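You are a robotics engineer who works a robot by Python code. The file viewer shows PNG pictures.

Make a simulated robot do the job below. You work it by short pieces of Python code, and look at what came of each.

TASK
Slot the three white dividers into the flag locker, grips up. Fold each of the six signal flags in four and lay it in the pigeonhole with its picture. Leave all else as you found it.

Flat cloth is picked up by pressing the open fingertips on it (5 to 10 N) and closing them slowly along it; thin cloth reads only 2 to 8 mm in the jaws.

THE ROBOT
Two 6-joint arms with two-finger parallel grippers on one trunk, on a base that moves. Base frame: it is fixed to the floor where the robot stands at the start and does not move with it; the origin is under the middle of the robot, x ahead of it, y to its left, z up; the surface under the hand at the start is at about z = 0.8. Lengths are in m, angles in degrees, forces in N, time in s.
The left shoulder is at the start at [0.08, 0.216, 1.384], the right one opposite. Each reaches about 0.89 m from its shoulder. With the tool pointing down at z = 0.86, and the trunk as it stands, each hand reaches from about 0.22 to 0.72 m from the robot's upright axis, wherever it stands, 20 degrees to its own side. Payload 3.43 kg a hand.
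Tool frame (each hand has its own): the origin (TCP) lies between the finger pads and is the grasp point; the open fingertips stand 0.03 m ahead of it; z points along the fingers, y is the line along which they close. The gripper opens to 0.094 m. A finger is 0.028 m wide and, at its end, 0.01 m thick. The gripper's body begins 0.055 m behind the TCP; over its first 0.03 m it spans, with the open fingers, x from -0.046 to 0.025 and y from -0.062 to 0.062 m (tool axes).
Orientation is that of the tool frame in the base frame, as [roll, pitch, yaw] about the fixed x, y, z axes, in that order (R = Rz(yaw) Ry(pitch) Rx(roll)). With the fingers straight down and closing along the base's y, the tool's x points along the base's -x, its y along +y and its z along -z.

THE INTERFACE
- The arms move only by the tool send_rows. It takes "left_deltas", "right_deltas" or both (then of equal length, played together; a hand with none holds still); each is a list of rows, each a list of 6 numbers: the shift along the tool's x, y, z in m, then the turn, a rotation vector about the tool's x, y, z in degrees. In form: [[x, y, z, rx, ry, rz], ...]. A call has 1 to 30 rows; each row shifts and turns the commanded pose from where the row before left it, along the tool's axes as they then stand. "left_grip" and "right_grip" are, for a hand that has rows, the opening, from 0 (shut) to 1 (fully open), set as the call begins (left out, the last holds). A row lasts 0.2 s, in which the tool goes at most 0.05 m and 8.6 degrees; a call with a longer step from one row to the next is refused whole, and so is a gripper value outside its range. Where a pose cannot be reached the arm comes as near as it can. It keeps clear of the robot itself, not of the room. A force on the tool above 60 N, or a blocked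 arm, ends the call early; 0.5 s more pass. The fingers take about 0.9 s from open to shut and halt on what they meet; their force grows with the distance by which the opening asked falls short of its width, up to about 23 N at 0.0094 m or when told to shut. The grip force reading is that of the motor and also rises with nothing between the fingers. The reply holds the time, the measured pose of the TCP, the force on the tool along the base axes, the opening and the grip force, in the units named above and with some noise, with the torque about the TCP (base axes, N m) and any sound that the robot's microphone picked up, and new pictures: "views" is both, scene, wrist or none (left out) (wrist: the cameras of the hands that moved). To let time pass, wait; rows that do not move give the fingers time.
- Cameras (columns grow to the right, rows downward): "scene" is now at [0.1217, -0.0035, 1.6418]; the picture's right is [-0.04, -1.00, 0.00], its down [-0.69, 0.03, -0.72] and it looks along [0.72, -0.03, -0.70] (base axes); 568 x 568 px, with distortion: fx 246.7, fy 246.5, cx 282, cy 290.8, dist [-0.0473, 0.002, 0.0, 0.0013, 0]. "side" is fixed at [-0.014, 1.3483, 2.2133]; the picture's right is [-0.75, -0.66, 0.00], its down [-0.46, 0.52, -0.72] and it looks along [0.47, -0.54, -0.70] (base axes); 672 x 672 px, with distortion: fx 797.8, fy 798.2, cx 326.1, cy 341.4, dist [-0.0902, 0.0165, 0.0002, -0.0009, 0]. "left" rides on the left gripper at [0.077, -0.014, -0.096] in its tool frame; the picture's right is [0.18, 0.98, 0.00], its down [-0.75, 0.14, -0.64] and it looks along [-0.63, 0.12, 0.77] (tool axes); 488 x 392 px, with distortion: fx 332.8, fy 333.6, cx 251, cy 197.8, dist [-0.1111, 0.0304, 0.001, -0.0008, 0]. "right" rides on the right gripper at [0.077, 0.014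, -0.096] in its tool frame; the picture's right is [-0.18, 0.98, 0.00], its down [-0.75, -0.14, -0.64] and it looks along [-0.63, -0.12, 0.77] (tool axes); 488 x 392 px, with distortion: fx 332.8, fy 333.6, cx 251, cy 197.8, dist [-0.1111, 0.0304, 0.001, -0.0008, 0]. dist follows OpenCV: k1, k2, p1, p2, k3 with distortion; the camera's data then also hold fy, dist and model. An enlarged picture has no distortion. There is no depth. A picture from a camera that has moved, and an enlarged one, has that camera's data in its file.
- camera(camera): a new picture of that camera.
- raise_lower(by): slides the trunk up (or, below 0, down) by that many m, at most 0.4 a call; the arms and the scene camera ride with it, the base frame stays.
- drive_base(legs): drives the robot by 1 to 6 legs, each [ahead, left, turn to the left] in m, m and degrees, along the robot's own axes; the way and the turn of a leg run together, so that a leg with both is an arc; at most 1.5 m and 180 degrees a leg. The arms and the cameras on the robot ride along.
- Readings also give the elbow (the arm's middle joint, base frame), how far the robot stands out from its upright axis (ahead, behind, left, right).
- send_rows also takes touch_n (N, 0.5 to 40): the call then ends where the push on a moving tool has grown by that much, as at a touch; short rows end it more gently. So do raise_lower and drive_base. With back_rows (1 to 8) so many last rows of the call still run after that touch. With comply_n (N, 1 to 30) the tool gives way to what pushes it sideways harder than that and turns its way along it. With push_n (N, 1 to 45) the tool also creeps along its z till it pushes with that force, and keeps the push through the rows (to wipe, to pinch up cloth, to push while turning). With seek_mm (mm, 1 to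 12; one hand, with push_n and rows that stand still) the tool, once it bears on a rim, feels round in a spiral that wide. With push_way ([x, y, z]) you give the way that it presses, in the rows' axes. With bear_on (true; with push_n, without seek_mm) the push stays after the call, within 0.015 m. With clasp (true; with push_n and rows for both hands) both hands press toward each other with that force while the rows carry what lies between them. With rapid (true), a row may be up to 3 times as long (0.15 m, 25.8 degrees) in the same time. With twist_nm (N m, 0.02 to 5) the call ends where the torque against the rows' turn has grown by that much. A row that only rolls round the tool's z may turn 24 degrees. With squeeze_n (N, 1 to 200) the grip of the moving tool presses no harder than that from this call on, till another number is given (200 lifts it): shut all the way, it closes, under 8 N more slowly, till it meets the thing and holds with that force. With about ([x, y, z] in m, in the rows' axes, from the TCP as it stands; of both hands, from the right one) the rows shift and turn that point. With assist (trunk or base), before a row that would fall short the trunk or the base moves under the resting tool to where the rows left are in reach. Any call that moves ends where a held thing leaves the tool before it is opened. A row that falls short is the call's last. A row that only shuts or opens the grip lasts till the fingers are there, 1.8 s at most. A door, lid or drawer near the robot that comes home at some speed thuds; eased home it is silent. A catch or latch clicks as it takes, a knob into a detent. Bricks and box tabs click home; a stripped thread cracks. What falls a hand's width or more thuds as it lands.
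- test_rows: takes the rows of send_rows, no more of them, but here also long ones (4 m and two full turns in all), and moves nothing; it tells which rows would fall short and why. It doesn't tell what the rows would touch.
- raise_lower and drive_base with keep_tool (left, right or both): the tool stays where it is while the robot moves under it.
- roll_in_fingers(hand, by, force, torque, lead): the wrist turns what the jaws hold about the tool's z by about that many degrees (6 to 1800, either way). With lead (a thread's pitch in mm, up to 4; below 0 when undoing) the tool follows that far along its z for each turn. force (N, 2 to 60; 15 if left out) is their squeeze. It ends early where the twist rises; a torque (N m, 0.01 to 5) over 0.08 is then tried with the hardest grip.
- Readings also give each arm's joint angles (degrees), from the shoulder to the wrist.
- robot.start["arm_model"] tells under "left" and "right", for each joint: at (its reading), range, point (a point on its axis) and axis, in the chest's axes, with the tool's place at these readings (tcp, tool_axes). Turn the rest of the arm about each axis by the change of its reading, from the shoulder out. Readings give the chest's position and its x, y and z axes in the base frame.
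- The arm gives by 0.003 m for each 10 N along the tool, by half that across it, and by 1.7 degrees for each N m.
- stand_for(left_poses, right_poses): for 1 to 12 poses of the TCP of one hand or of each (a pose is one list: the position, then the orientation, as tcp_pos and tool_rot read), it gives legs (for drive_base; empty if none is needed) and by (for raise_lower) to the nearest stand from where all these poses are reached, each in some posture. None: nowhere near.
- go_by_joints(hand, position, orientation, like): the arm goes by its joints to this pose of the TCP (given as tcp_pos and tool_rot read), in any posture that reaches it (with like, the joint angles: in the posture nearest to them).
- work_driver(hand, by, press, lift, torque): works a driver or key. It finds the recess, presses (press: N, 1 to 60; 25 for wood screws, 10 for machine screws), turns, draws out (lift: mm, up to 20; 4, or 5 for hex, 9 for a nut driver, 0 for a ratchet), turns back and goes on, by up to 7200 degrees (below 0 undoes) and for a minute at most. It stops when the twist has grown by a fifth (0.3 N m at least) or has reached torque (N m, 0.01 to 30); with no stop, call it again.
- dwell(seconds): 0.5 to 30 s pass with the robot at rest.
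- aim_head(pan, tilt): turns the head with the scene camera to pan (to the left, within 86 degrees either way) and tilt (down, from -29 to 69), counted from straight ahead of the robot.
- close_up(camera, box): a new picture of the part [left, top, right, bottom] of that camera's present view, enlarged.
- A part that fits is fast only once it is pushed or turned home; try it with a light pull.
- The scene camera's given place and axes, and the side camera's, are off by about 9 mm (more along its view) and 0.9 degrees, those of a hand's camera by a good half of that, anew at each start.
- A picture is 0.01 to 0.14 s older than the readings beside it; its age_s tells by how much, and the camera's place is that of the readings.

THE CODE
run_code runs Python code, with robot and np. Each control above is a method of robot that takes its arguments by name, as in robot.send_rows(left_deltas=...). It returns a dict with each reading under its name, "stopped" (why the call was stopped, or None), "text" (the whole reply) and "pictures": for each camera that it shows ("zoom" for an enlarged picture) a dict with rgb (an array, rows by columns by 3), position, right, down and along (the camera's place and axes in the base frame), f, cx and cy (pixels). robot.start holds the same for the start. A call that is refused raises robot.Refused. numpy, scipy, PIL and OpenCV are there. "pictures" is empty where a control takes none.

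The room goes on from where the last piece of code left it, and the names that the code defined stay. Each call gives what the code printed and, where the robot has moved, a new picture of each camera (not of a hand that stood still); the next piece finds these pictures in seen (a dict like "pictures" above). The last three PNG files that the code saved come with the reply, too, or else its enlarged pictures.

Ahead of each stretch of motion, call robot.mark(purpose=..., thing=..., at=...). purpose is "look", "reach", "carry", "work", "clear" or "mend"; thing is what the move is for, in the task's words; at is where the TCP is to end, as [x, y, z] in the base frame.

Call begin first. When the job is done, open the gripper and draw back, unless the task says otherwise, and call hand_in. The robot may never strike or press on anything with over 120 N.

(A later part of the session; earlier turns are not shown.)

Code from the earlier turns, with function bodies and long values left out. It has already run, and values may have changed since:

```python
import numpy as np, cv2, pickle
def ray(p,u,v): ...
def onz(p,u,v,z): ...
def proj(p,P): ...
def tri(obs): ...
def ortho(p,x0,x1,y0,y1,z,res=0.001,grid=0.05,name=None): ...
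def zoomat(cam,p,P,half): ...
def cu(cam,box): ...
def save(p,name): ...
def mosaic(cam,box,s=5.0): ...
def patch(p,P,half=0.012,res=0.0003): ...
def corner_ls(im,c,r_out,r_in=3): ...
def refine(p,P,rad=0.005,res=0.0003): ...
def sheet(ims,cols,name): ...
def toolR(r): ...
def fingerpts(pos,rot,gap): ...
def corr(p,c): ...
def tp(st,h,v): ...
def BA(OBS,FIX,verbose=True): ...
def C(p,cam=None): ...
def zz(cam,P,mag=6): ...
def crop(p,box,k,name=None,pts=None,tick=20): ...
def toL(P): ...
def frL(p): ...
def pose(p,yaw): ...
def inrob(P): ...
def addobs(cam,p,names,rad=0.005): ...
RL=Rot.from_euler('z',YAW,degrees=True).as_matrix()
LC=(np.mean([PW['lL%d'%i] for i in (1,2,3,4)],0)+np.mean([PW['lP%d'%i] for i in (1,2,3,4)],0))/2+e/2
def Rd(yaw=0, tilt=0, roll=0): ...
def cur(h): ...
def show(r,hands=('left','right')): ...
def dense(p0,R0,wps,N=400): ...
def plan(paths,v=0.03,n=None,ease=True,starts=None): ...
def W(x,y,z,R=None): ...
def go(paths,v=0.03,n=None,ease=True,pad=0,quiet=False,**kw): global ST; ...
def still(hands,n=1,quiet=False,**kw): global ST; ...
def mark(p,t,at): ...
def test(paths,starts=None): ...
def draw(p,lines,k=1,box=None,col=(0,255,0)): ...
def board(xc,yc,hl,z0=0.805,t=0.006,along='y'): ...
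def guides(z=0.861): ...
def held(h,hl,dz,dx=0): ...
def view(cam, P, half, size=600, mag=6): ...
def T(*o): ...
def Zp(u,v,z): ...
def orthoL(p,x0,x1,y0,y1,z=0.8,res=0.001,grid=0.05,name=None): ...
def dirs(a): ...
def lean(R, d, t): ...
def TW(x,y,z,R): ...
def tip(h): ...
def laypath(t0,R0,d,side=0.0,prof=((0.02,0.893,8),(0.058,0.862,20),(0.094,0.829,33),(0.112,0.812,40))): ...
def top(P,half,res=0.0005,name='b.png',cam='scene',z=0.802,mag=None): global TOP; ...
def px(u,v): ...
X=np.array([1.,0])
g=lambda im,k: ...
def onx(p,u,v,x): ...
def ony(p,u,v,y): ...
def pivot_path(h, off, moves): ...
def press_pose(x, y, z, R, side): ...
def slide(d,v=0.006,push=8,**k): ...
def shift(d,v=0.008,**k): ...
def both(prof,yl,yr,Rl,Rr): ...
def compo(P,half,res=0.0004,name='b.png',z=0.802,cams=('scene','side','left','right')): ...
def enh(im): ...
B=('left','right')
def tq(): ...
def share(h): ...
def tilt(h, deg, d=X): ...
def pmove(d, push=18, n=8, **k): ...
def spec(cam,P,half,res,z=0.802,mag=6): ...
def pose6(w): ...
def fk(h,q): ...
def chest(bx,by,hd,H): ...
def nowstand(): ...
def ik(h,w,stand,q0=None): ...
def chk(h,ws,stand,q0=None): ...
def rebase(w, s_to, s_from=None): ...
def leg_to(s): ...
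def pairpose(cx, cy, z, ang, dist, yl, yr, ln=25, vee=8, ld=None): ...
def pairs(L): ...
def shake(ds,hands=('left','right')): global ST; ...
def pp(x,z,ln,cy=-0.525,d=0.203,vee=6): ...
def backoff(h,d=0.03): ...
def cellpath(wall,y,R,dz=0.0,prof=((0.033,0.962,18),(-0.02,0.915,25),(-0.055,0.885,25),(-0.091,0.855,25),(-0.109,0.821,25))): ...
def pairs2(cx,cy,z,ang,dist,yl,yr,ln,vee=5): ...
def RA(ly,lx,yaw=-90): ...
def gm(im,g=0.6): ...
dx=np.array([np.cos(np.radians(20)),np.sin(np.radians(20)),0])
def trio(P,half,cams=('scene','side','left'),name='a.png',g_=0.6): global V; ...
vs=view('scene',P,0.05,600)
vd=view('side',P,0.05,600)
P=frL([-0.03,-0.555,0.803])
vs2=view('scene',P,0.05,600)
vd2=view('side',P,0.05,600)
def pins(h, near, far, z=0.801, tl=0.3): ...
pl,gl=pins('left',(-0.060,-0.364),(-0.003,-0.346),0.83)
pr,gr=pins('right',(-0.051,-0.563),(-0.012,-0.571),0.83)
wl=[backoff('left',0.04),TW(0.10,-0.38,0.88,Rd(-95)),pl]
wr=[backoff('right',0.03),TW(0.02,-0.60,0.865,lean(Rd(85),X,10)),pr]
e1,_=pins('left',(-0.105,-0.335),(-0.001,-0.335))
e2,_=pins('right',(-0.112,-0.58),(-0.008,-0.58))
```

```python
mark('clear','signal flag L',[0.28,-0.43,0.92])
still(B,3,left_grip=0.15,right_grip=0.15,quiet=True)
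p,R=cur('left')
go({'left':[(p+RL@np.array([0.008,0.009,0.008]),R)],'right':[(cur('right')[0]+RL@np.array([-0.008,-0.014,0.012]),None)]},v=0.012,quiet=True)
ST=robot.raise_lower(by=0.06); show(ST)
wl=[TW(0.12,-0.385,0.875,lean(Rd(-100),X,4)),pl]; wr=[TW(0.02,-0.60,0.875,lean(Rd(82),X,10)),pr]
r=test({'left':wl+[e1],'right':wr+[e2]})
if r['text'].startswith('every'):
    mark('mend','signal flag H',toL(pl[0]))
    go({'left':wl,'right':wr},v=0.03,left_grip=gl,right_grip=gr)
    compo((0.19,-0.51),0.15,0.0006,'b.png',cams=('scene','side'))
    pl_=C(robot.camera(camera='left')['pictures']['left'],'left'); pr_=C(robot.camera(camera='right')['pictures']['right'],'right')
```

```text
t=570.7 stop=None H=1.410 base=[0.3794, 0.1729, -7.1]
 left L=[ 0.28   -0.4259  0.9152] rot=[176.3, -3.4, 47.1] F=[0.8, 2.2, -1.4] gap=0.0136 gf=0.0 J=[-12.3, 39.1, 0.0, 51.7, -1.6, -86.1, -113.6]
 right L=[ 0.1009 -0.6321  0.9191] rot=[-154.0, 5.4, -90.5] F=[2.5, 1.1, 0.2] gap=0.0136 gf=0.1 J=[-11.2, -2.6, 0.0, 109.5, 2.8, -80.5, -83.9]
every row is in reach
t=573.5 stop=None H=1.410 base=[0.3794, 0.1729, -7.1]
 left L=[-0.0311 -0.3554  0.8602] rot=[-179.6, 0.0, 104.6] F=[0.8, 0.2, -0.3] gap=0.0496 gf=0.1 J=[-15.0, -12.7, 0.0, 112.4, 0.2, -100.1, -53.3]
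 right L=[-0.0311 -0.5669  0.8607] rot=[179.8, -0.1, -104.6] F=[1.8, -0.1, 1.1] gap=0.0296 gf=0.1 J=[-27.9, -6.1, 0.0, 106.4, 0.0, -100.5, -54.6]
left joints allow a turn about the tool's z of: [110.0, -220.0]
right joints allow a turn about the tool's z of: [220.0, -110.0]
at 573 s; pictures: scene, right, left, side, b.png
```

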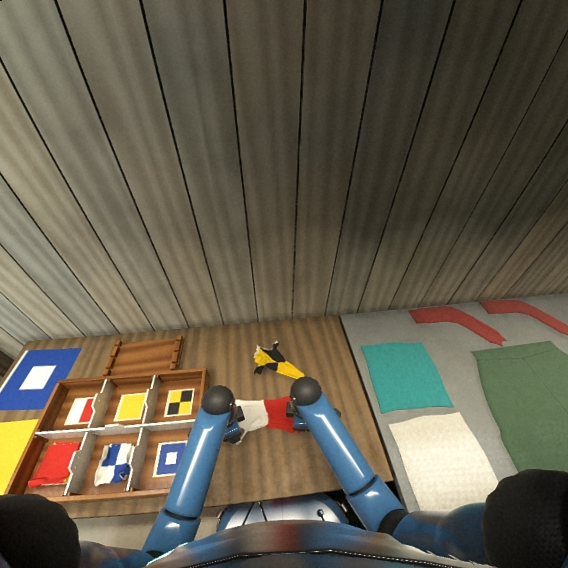

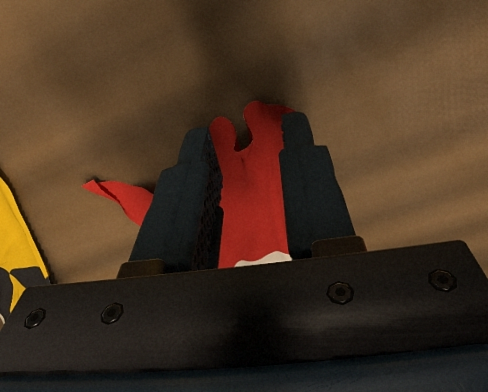

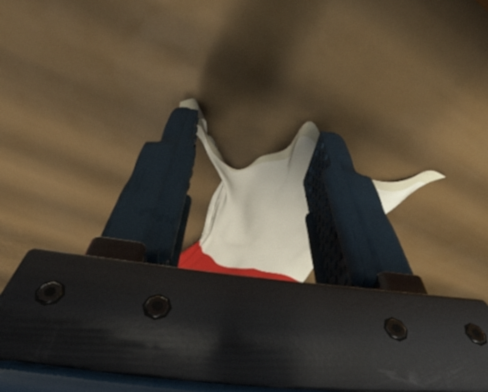

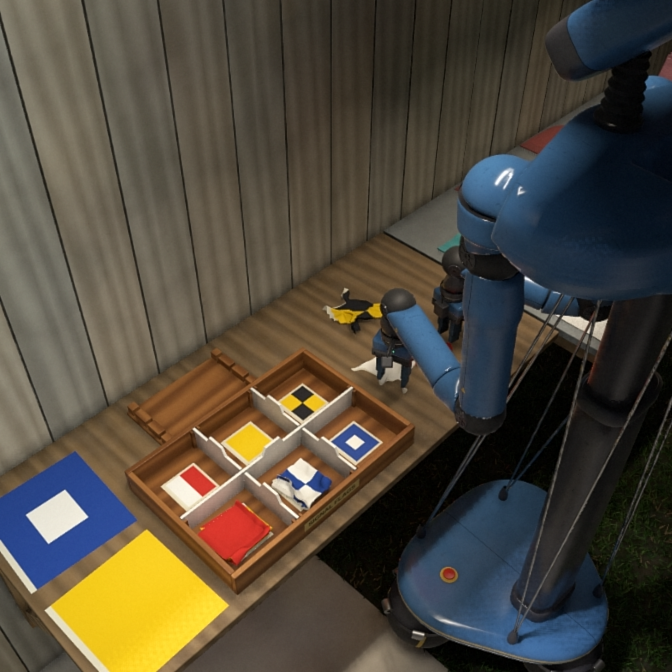

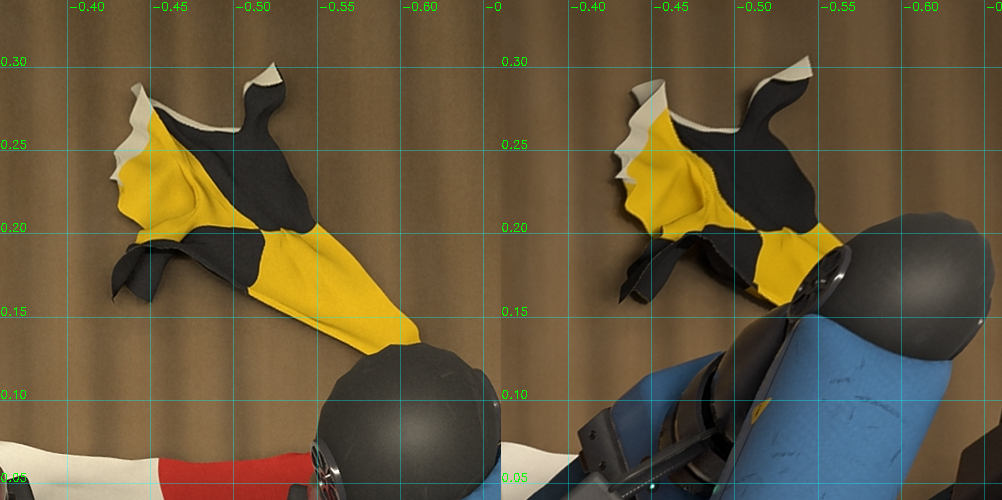

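```python
def feet(h,pose=None,gap=None,z=0.801):
    p,R=pose or cur(h); gap=ST[h+'_finger_gap'] if gap is None else gap; out=[]
    for s in(1,-1):
        q=[toL(p+R@np.array([a*0.014,s*(gap/2+b),0.03])) for a,b in((1,0),(-1,0),(-1,0.01),(1,0.01))]
        out.append(np.array([[x[0],x[1],z] for x in q]))
    return out
def ovl(cam,P,half,polys,res=0.0002,z=0.802,g_=1.0):
    if cam in('scene','side'): zp=top(P,half,res,None,cam,z)
    else: zp=C(robot.camera(camera=cam)['pictures'][cam],cam)
    im=orthoL(zp,P[0]-half,P[0]+half,P[1]-half,P[1]+half,z,res,0.02).copy()
    if g_!=1: im=gm(im,g_)
    im=np.ascontiguousarray(im)
    for q in polys:
        uv=np.stack([(P[1]+half-q[:,1])/res,(P[0]+half-q[:,0])/res],1).astype(np.int32); cv2.polylines(im,[uv],True,(0,255,0),1)
    return im
sheet([ovl('left',(-0.03,-0.365),0.06,feet('left')),ovl('right',(-0.03,-0.56),0.06,feet('right'),g_=0.7)],2,'a.png')
```

```text
at 573 s; pictures: a.png
```

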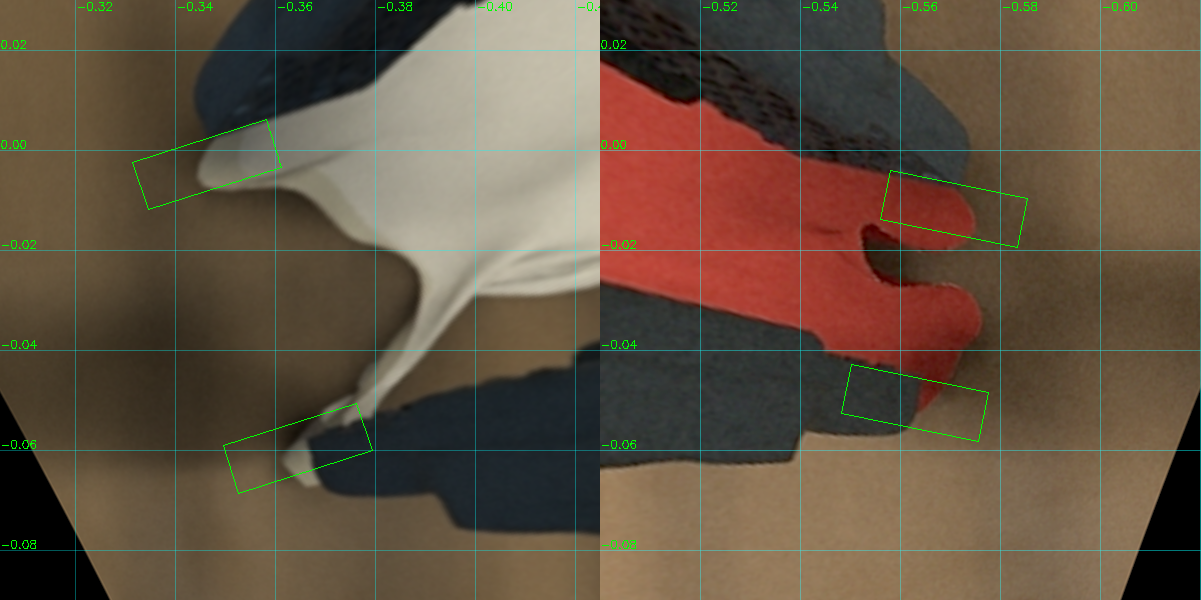

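```python
pl,gl=pins('left',(-0.0605,-0.365),(-0.003,-0.347),0.803); pr,gr=pins('right',(-0.051,-0.562),(-0.012,-0.570),0.803)
mark('mend','signal flag H',toL(pl[0]))
go({'left':[pl],'right':[pr]},v=0.012,quiet=True)
still(B,5,push_n=14); share('left'); share('right')
def pinmove(L,Rr,n=8,push=14,**k):
    w={};gg={}
    for h,(a,b) in (('left',L),('right',Rr)):
        ps,g1=pins(h,a,b); w[h]=[(np.array([ps[0][0],ps[0][1],cur(h)[0][2]]),ps[1])]; gg[h+'_grip']=g1
    mark('mend',FLAG,toL(w['left'][0][0]))
    go(w,n=n,push_n=push,**gg,**k); share('left'); share('right')
FLAG='signal flag H'
pinmove(((-0.062,-0.345),(0.0,-0.342)),((-0.062,-0.570),(-0.005,-0.574)),n=8)
def look4(P,half,res,name='b.png'):
    pol=feet('left')+feet('right')
    sheet([ovl(c,P,half,pol,res,g_=(0.7 if c=='right' else 1.0)) for c in('scene','side','left','right')],2,name)
look4((-0.01,-0.46),0.15,0.0005)
```

```text
t=575.9 stop=None H=1.410 base=[0.3794, 0.1729, -7.1]
 left L=[-0.0319 -0.3565  0.8309] rot=[-179.6, 0.2, 104.1] F=[-0.8, 5.4, 13.1] gap=0.0496 gf=0.1 J=[-15.0, -12.5, 0.0, 106.9, 0.4, -94.7, -53.8]
 right L=[-0.0317 -0.5658  0.8309] rot=[-180.0, 0.2, -104.9] F=[-0.7, -1.3, 14.8] gap=0.0296 gf=0.1 J=[-28.0, -6.1, 0.0, 100.9, 0.2, -94.8, -54.2]
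left_mean force: [-0.89, 4.83, 11.78]
right_mean force: [0.05, 0.31, 10.14]
left joints allow a turn about the tool's z of: [110.0, -220.0]
right joints allow a turn about the tool's z of: [220.0, -110.0]
left F [-0.8  5.4 13.1] M [-0.42  0.07 -0.07] centre of load x -0.0035 y -0.0444  half span 0.0298
right F [-0.7 -1.3 14.8] M [-0.21 -0.03 -0.07] centre of load x 0.0034 y -0.0116  half span 0.0198
t=577.9 stop=None H=1.410 base=[0.3795, 0.1729, -7.1]
 left L=[-0.0303 -0.3455  0.8308] rot=[-179.6, 0.6, 90.0] F=[-0.4, -7.1, 14.5] gap=0.0516 gf=0.2 J=[-12.5, -12.9, 0.0, 107.3, 0.7, -94.5, -70.3]
 right L=[-0.0321 -0.5701  0.8309] rot=[179.9, 0.7, -97.1] F=[2.8, 5.0, 13.4] gap=0.0468 gf=0.5 J=[-27.0, -6.5, 0.0, 101.3, 0.7, -94.7, -63.0]
left joints allow a turn about the tool's z of: [100.0, -240.0]
right joints allow a turn about the tool's z of: [230.0, -110.0]
left F [-0.4 -7.1 14.5] M [0.26 0.1  0.05] centre of load x -0.0061 y 0.0326  half span 0.0308
right F [ 2.8  5.  13.4] M [-0.05 -0.06 -0.03] centre of load x -0.0018 y -0.0149  half span 0.0284
at 578 s; pictures: scene, right, left, side, b.png
```

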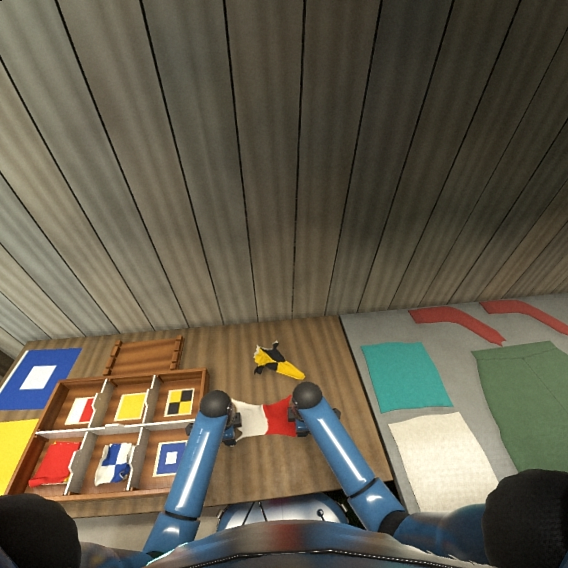

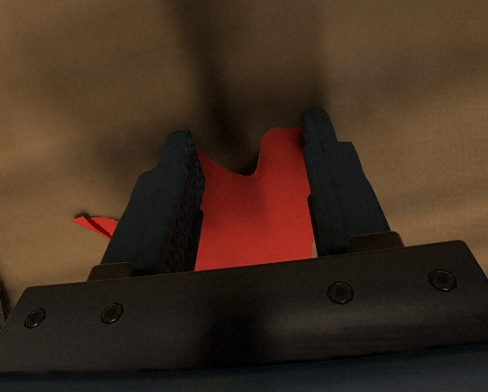

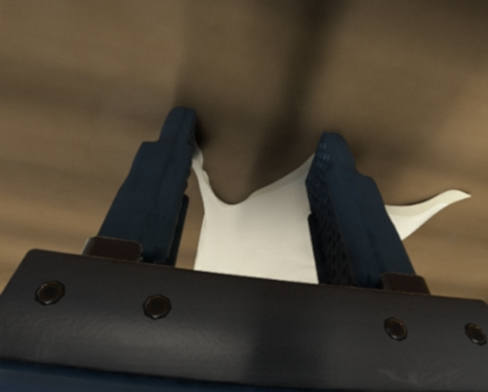

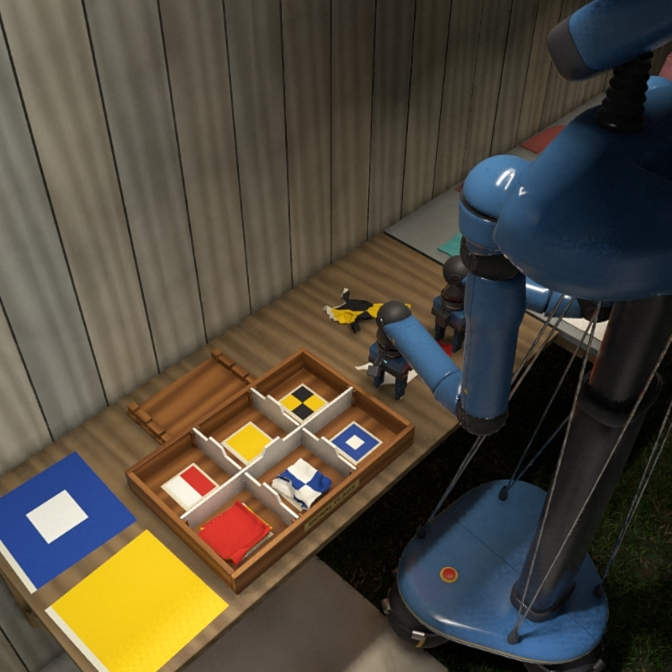

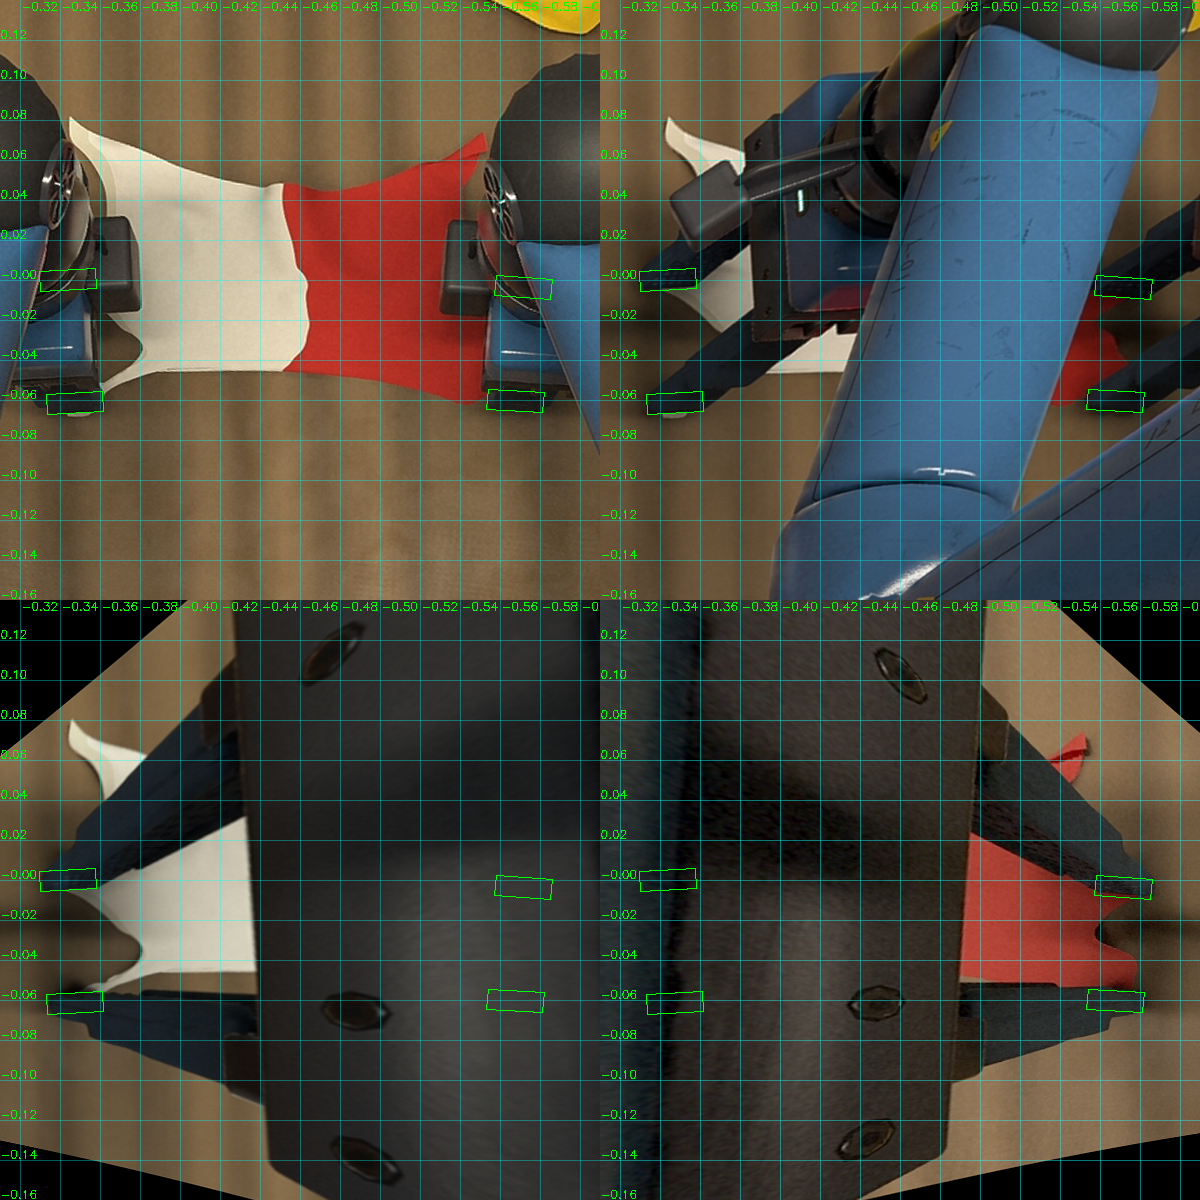

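```python
pinmove(((-0.062,-0.336),(0.0,-0.337)),((-0.062,-0.579),(-0.005,-0.579)),n=6,pad=3)
look4((-0.01,-0.46),0.15,0.0005)
```

```text
t=579.8 stop=None H=1.410 base=[0.3794, 0.1729, -7.1]
 left L=[-0.031  -0.3369  0.8308] rot=[-179.7, -0.1, 85.9] F=[-1.2, -6.0, 16.5] gap=0.0516 gf=0.0 J=[-11.3, -13.4, 0.0, 107.6, 0.0, -94.6, -75.7]
 right L=[-0.0334 -0.5779  0.8309] rot=[179.9, 0.1, -93.4] F=[2.0, 6.6, 12.8] gap=0.0464 gf=0.1 J=[-26.1, -7.0, 0.0, 101.8, 0.2, -95.0, -67.6]
left_mean force: [-0.55, -8.23, 14.13]
right_mean force: [1.36, 7.12, 13.97]
left joints allow a turn about the tool's z of: [90.0, -240.0]
right joints allow a turn about the tool's z of: [240.0, -100.0]
left F [-1.2 -6.  16.5] M [-0.32  0.19  0.03] centre of load x -0.0093 y -0.0085  half span 0.0308
right F [ 2.   6.6 12.8] M [ 0.41  0.04 -0.17] centre of load x -0.0078 y 0.0166  half span 0.0282
at 580 s; pictures: scene, right, left, side, b.png
```

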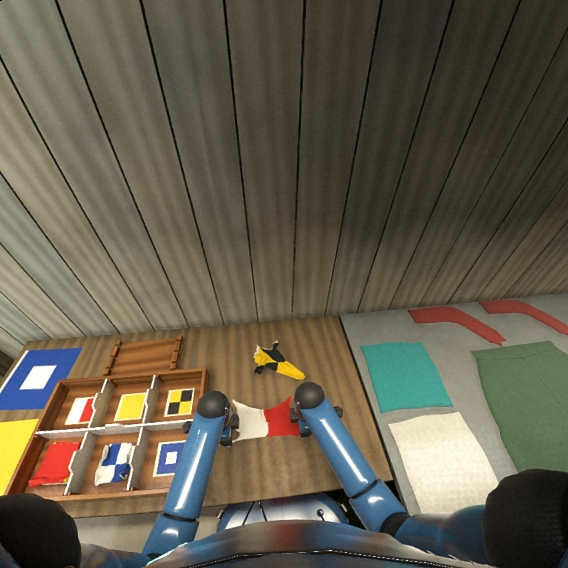

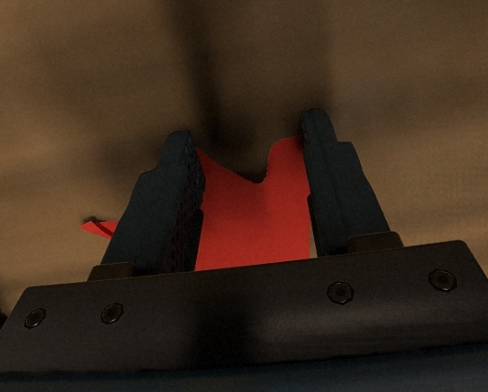

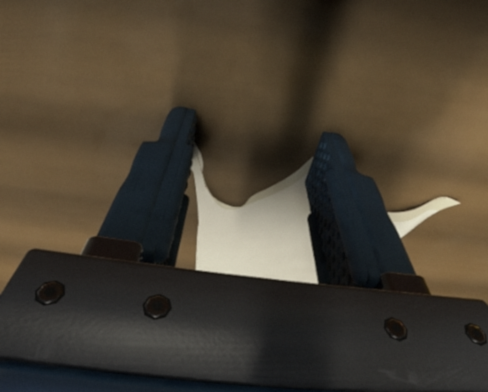

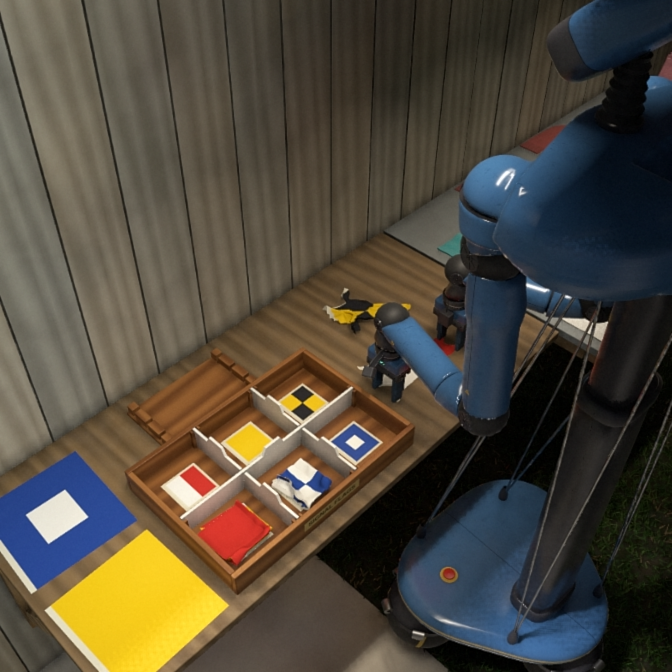

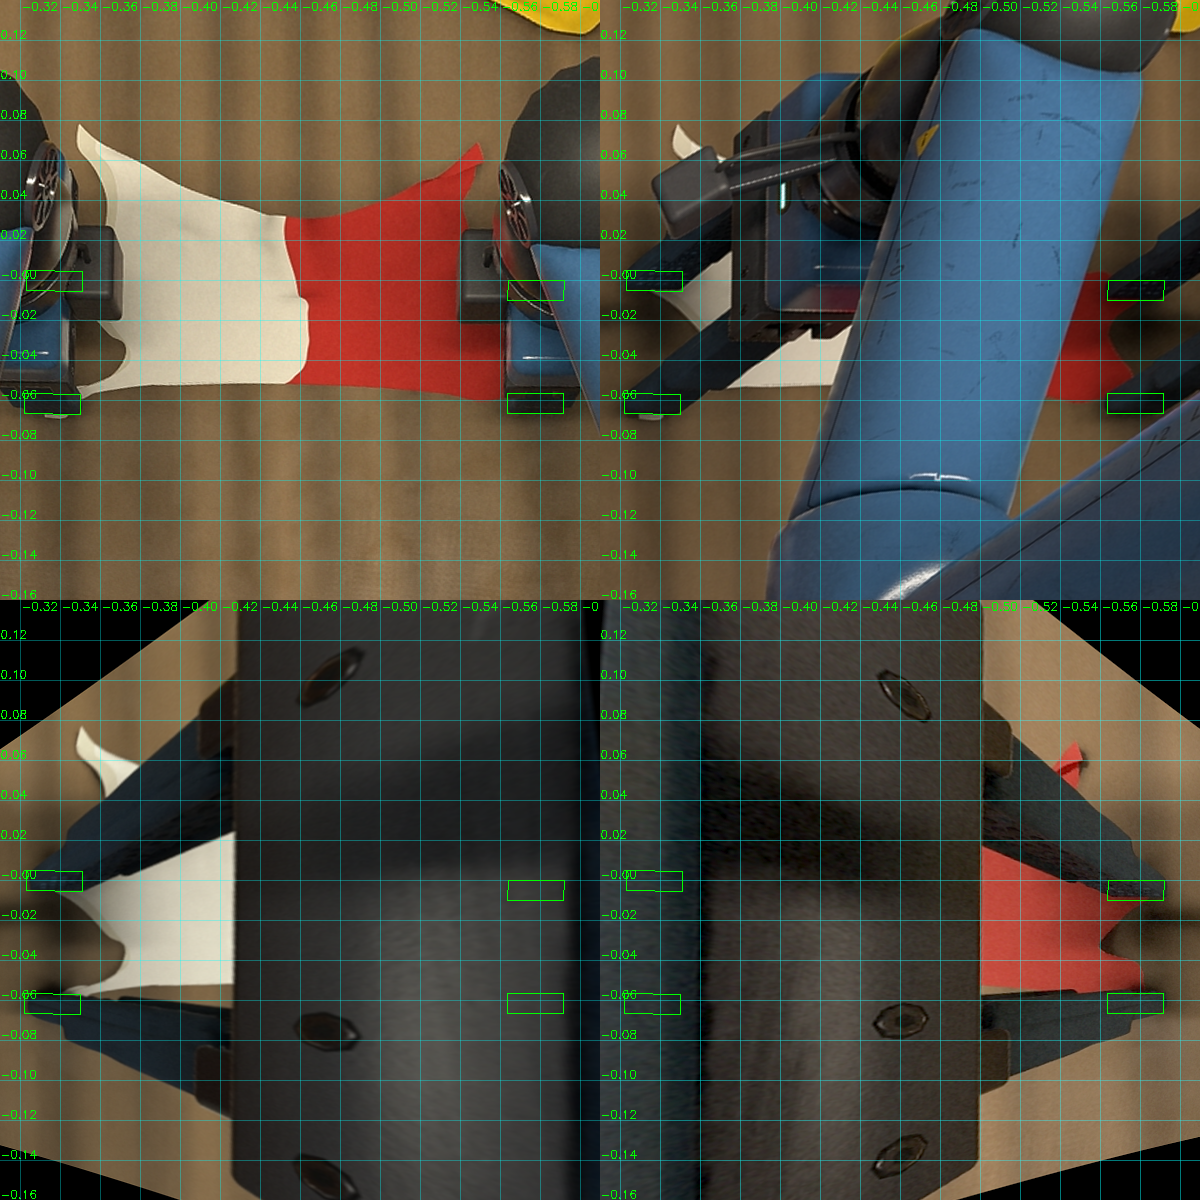

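```python
def midw(y=-0.452,P=(-0.01,-0.46),half=0.15,res=0.0005):
    im=ovl('scene',P,half,[],res); return im
def clothmask(P,half,res=0.0005):
    zp=top(P,half,res,None,'scene'); 
    n=int(round(2*half/res)); xs=P[0]+half-(np.arange(n)+.5)*res; ys=P[1]+half-(np.arange(n)+.5)*res
    G=np.stack(np.meshgrid(xs,ys,indexing='ij'),-1).reshape(-1,2); Q=(RL@np.c_[G,np.full(len(G),0.801)].T).T+LC
    uv=proj(zp,Q).reshape(n,n,2).astype(np.float32); im=cv2.remap(zp['rgb'],uv[...,0],uv[...,1],cv2.INTER_LINEAR).astype(float)
    r,g_,b=im[...,0],im[...,1],im[...,2]
    m=((r>140)&(g_>135)&(b>110))|((r>130)&(r>2.3*g_))
    return m,xs,ys
def widths(P=(-0.01,-0.46),half=0.15):
    m,xs,ys=clothmask(P,half); out=[]
    for y in(-0.38,-0.41,-0.44,-0.47,-0.50,-0.53):
        j=np.argmin(abs(ys-y)); k=np.where(m[:,j]&(xs<0.1))[0]
        out.append((round(xs[k.max()],4),round(xs[k.min()],4)) if len(k) else None)
    print('area %.4f'%(m.sum()*0.0005**2),[tuple(map(float,o)) if o else None for o in out])
widths()
ST=robot.dwell(seconds=2); show(ST)
widths()
```

```text
area 0.0174 [(-0.0523, 0.0592), (-0.0513, 0.0437), (-0.0508, 0.0342), (-0.0518, 0.0312), (-0.0528, 0.0392), (-0.0558, 0.0527)]
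t=581.8 stop=None H=1.410 base=[0.3794, 0.1729, -7.1]
 left L=[-0.031  -0.3369  0.8308] rot=[-179.8, -0.1, 85.9] F=[-0.7, -6.6, 15.4] gap=0.0516 gf=0.0 J=[-11.3, -13.4, 0.0, 107.6, 0.0, -94.6, -75.7]
 right L=[-0.0334 -0.5779  0.8309] rot=[179.9, 0.1, -93.4] F=[2.4, 6.4, 12.9] gap=0.0464 gf=0.0 J=[-26.1, -7.0, 0.0, 101.8, 0.1, -95.0, -67.6]
left_mean force: [-0.73, -6.55, 15.43]
right_mean force: [2.4, 6.43, 12.93]
area 0.0174 [(-0.0523, 0.0587), (-0.0518, 0.0437), (-0.0513, 0.0342), (-0.0518, 0.0312), (-0.0533, 0.0397), (-0.0558, 0.0527)]
at 582 s; pictures: scene, side, 1110_zoom.png, 1113_zoom.png
```

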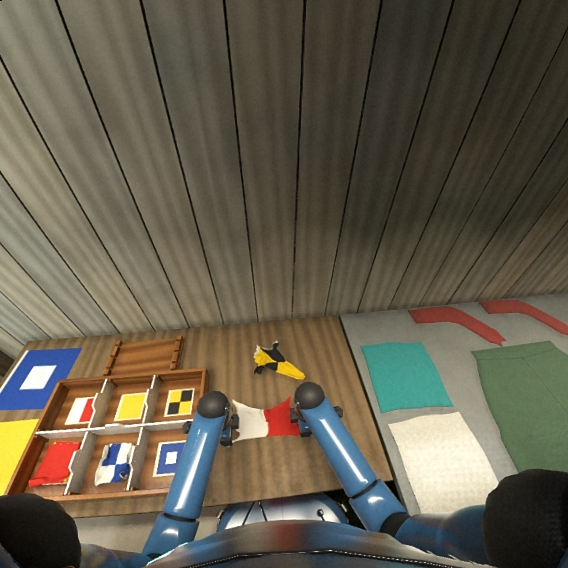

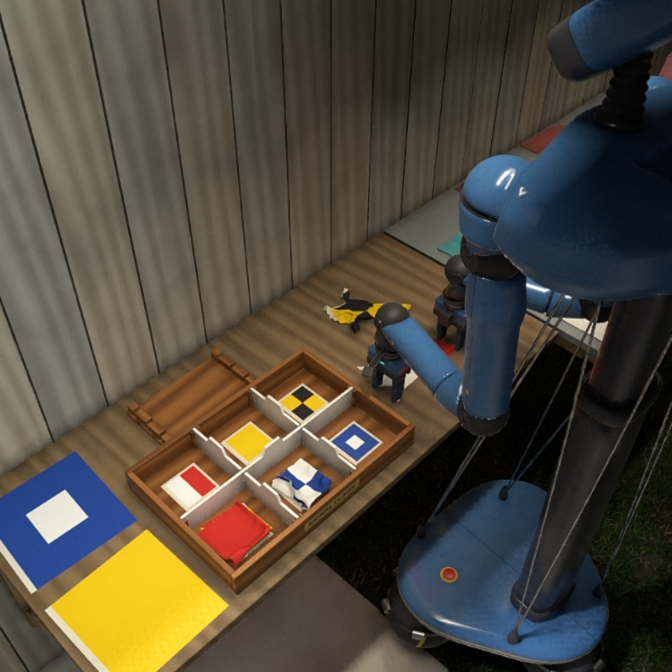

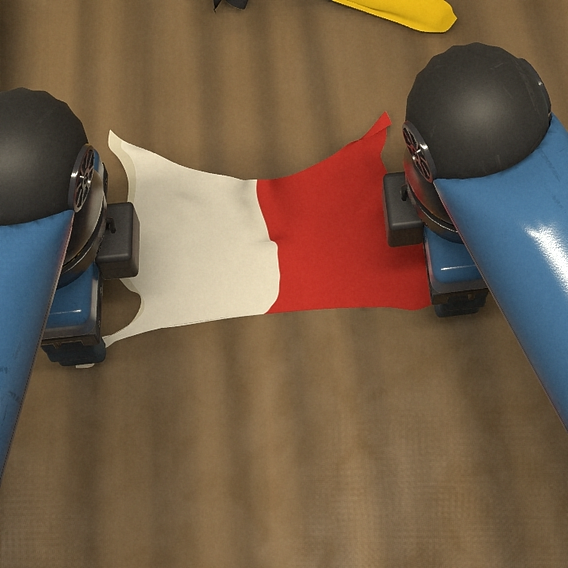

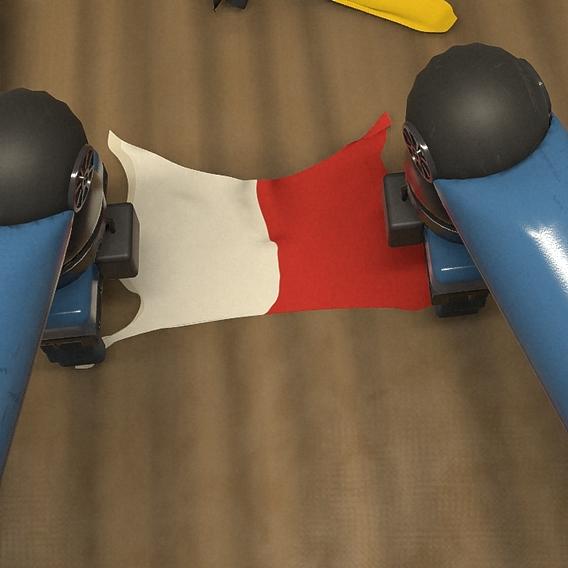

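```python
pinmove(((-0.088,-0.333),(0.012,-0.334)),((-0.090,-0.583),(0.010,-0.582)),n=6,pad=3)
widths()
look4((-0.01,-0.46),0.15,0.0005)
```

```text
t=583.8 stop=None H=1.410 base=[0.3795, 0.173, -7.1]
 left L=[-0.0359 -0.3328  0.8303] rot=[-179.3, 0.0, 86.3] F=[7.2, -5.3, 15.5] gap=0.0884 gf=0.0 J=[-10.6, -14.1, 0.0, 108.2, 0.2, -94.8, -76.0]
 right L=[-0.0386 -0.5828  0.8304] rot=[-179.5, 0.0, -92.1] F=[3.0, 7.3, 14.2] gap=0.0904 gf=0.1 J=[-25.8, -8.4, 0.0, 103.1, -0.1, -94.3, -69.2]
left_mean force: [6.63, -4.93, 13.82]
right_mean force: [2.88, 6.66, 14.09]
left joints allow a turn about the tool's z of: [90.0, -240.0]
right joints allow a turn about the tool's z of: [240.0, -100.0]
left F [ 7.2 -5.3 15.5] M [-0.18  0.88  0.25] centre of load x -0.0707 y -0.0014  half span 0.0492
right F [ 3.   7.3 14.2] M [ 0.14 -0.54  0.  ] centre of load x 0.0317 y -0.0056  half span 0.0502
area 0.0138 [(-0.0658, 0.0337), (-0.0553, 0.0207), (-0.0468, 0.0127), (-0.0408, 0.0122), (-0.0373, 0.0332), (-0.0498, 0.0717)]
at 584 s; pictures: scene, right, left, side, b.png
```

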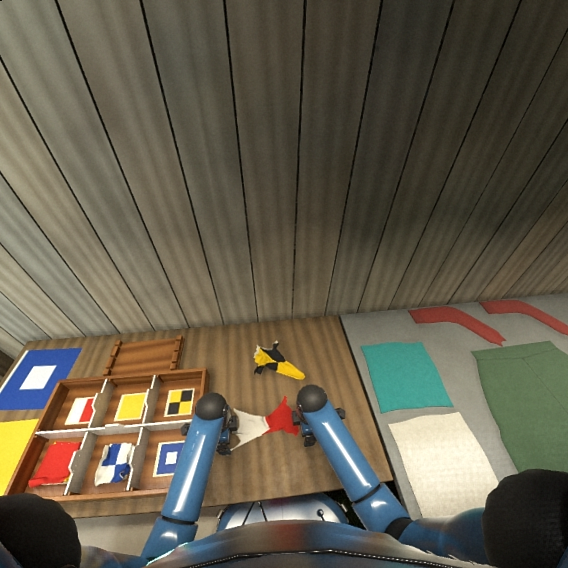

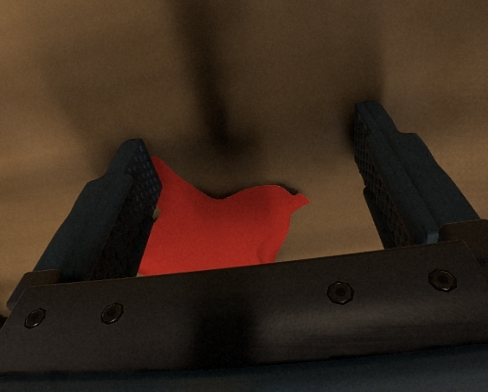

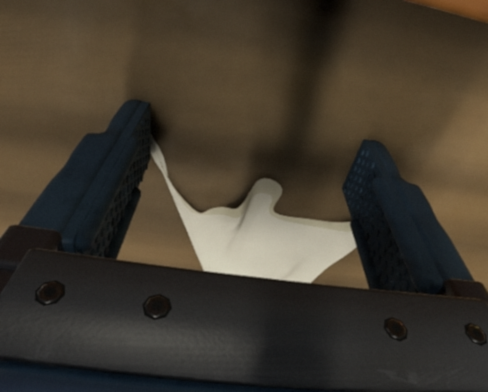

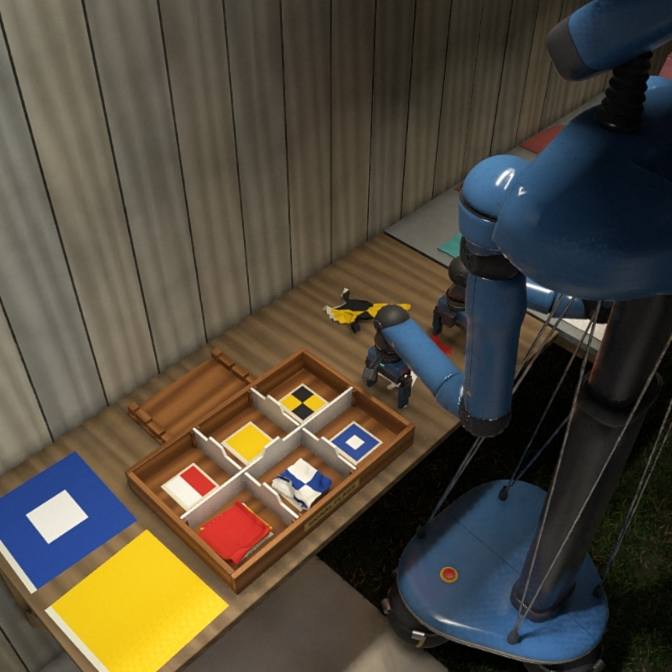

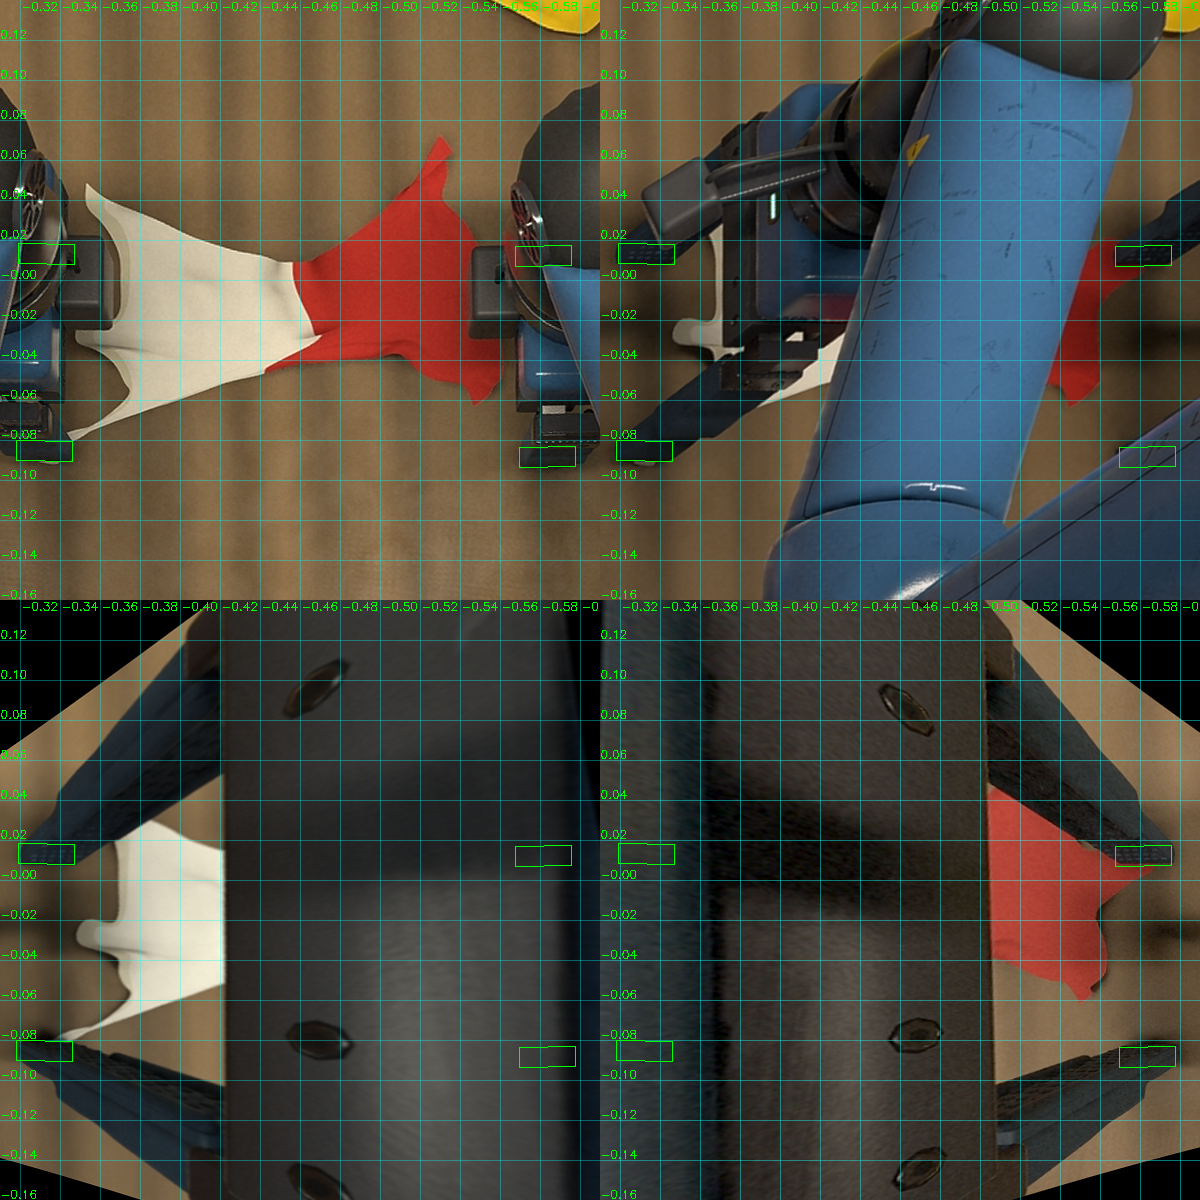

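```python
import os,glob
fs=sorted(glob.glob('*.png'),key=os.path.getmtime); print(os.getcwd(),len(fs)); print(fs[:30]); print(fs[-30:])
```

```text
/workdir/runs/start0 6
['z.png', 'o2.png', 'o1.png', 'c.png', 'a.png', 'b.png']
['z.png', 'o2.png', 'o1.png', 'c.png', 'a.png', 'b.png']
at 584 s; pictures: none, as the robot has not moved
```

```python
pl,gl=pins('left',(-0.082,-0.345),(-0.025,-0.358),0.825); pr,gr=pins('right',(-0.055,-0.548),(0.005,-0.566),0.825)
mark('mend',FLAG,toL(pl[0]))
shift({'left':[0,0,0.014],'right':[0,0,0.014]},v=0.008,quiet=True)
go({'left':[pl],'right':[pr]},v=0.01,left_grip=gl,right_grip=gr)
widths()
look4((-0.01,-0.46),0.15,0.0005)
```

```text
t=587.5 stop=None H=1.410 base=[0.3794, 0.1729, -7.1]
 left L=[-0.0525 -0.3512  0.855 ] rot=[-179.5, -0.1, 74.3] F=[2.2, 0.7, -3.1] gap=0.0484 gf=0.1 J=[-15.8, -16.0, 0.0, 114.3, 0.0, -98.7, -82.8]
 right L=[-0.0252 -0.5571  0.8546] rot=[179.6, -0.2, -109.8] F=[1.7, -0.5, -1.2] gap=0.0522 gf=0.0 J=[-29.0, -4.5, 0.0, 103.7, 0.2, -99.6, -48.3]
left joints allow a turn about the tool's z of: [90.0, -250.0]
right joints allow a turn about the tool's z of: [220.0, -120.0]
area 0.0119 [(-0.0833, 0.0342), (-0.0633, 0.0247), (-0.0503, 0.0202), (-0.0428, 0.0152), (-0.0473, 0.0337), (-0.0403, -0.0343)]
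at 588 s; pictures: scene, right, left, side, b.png
```

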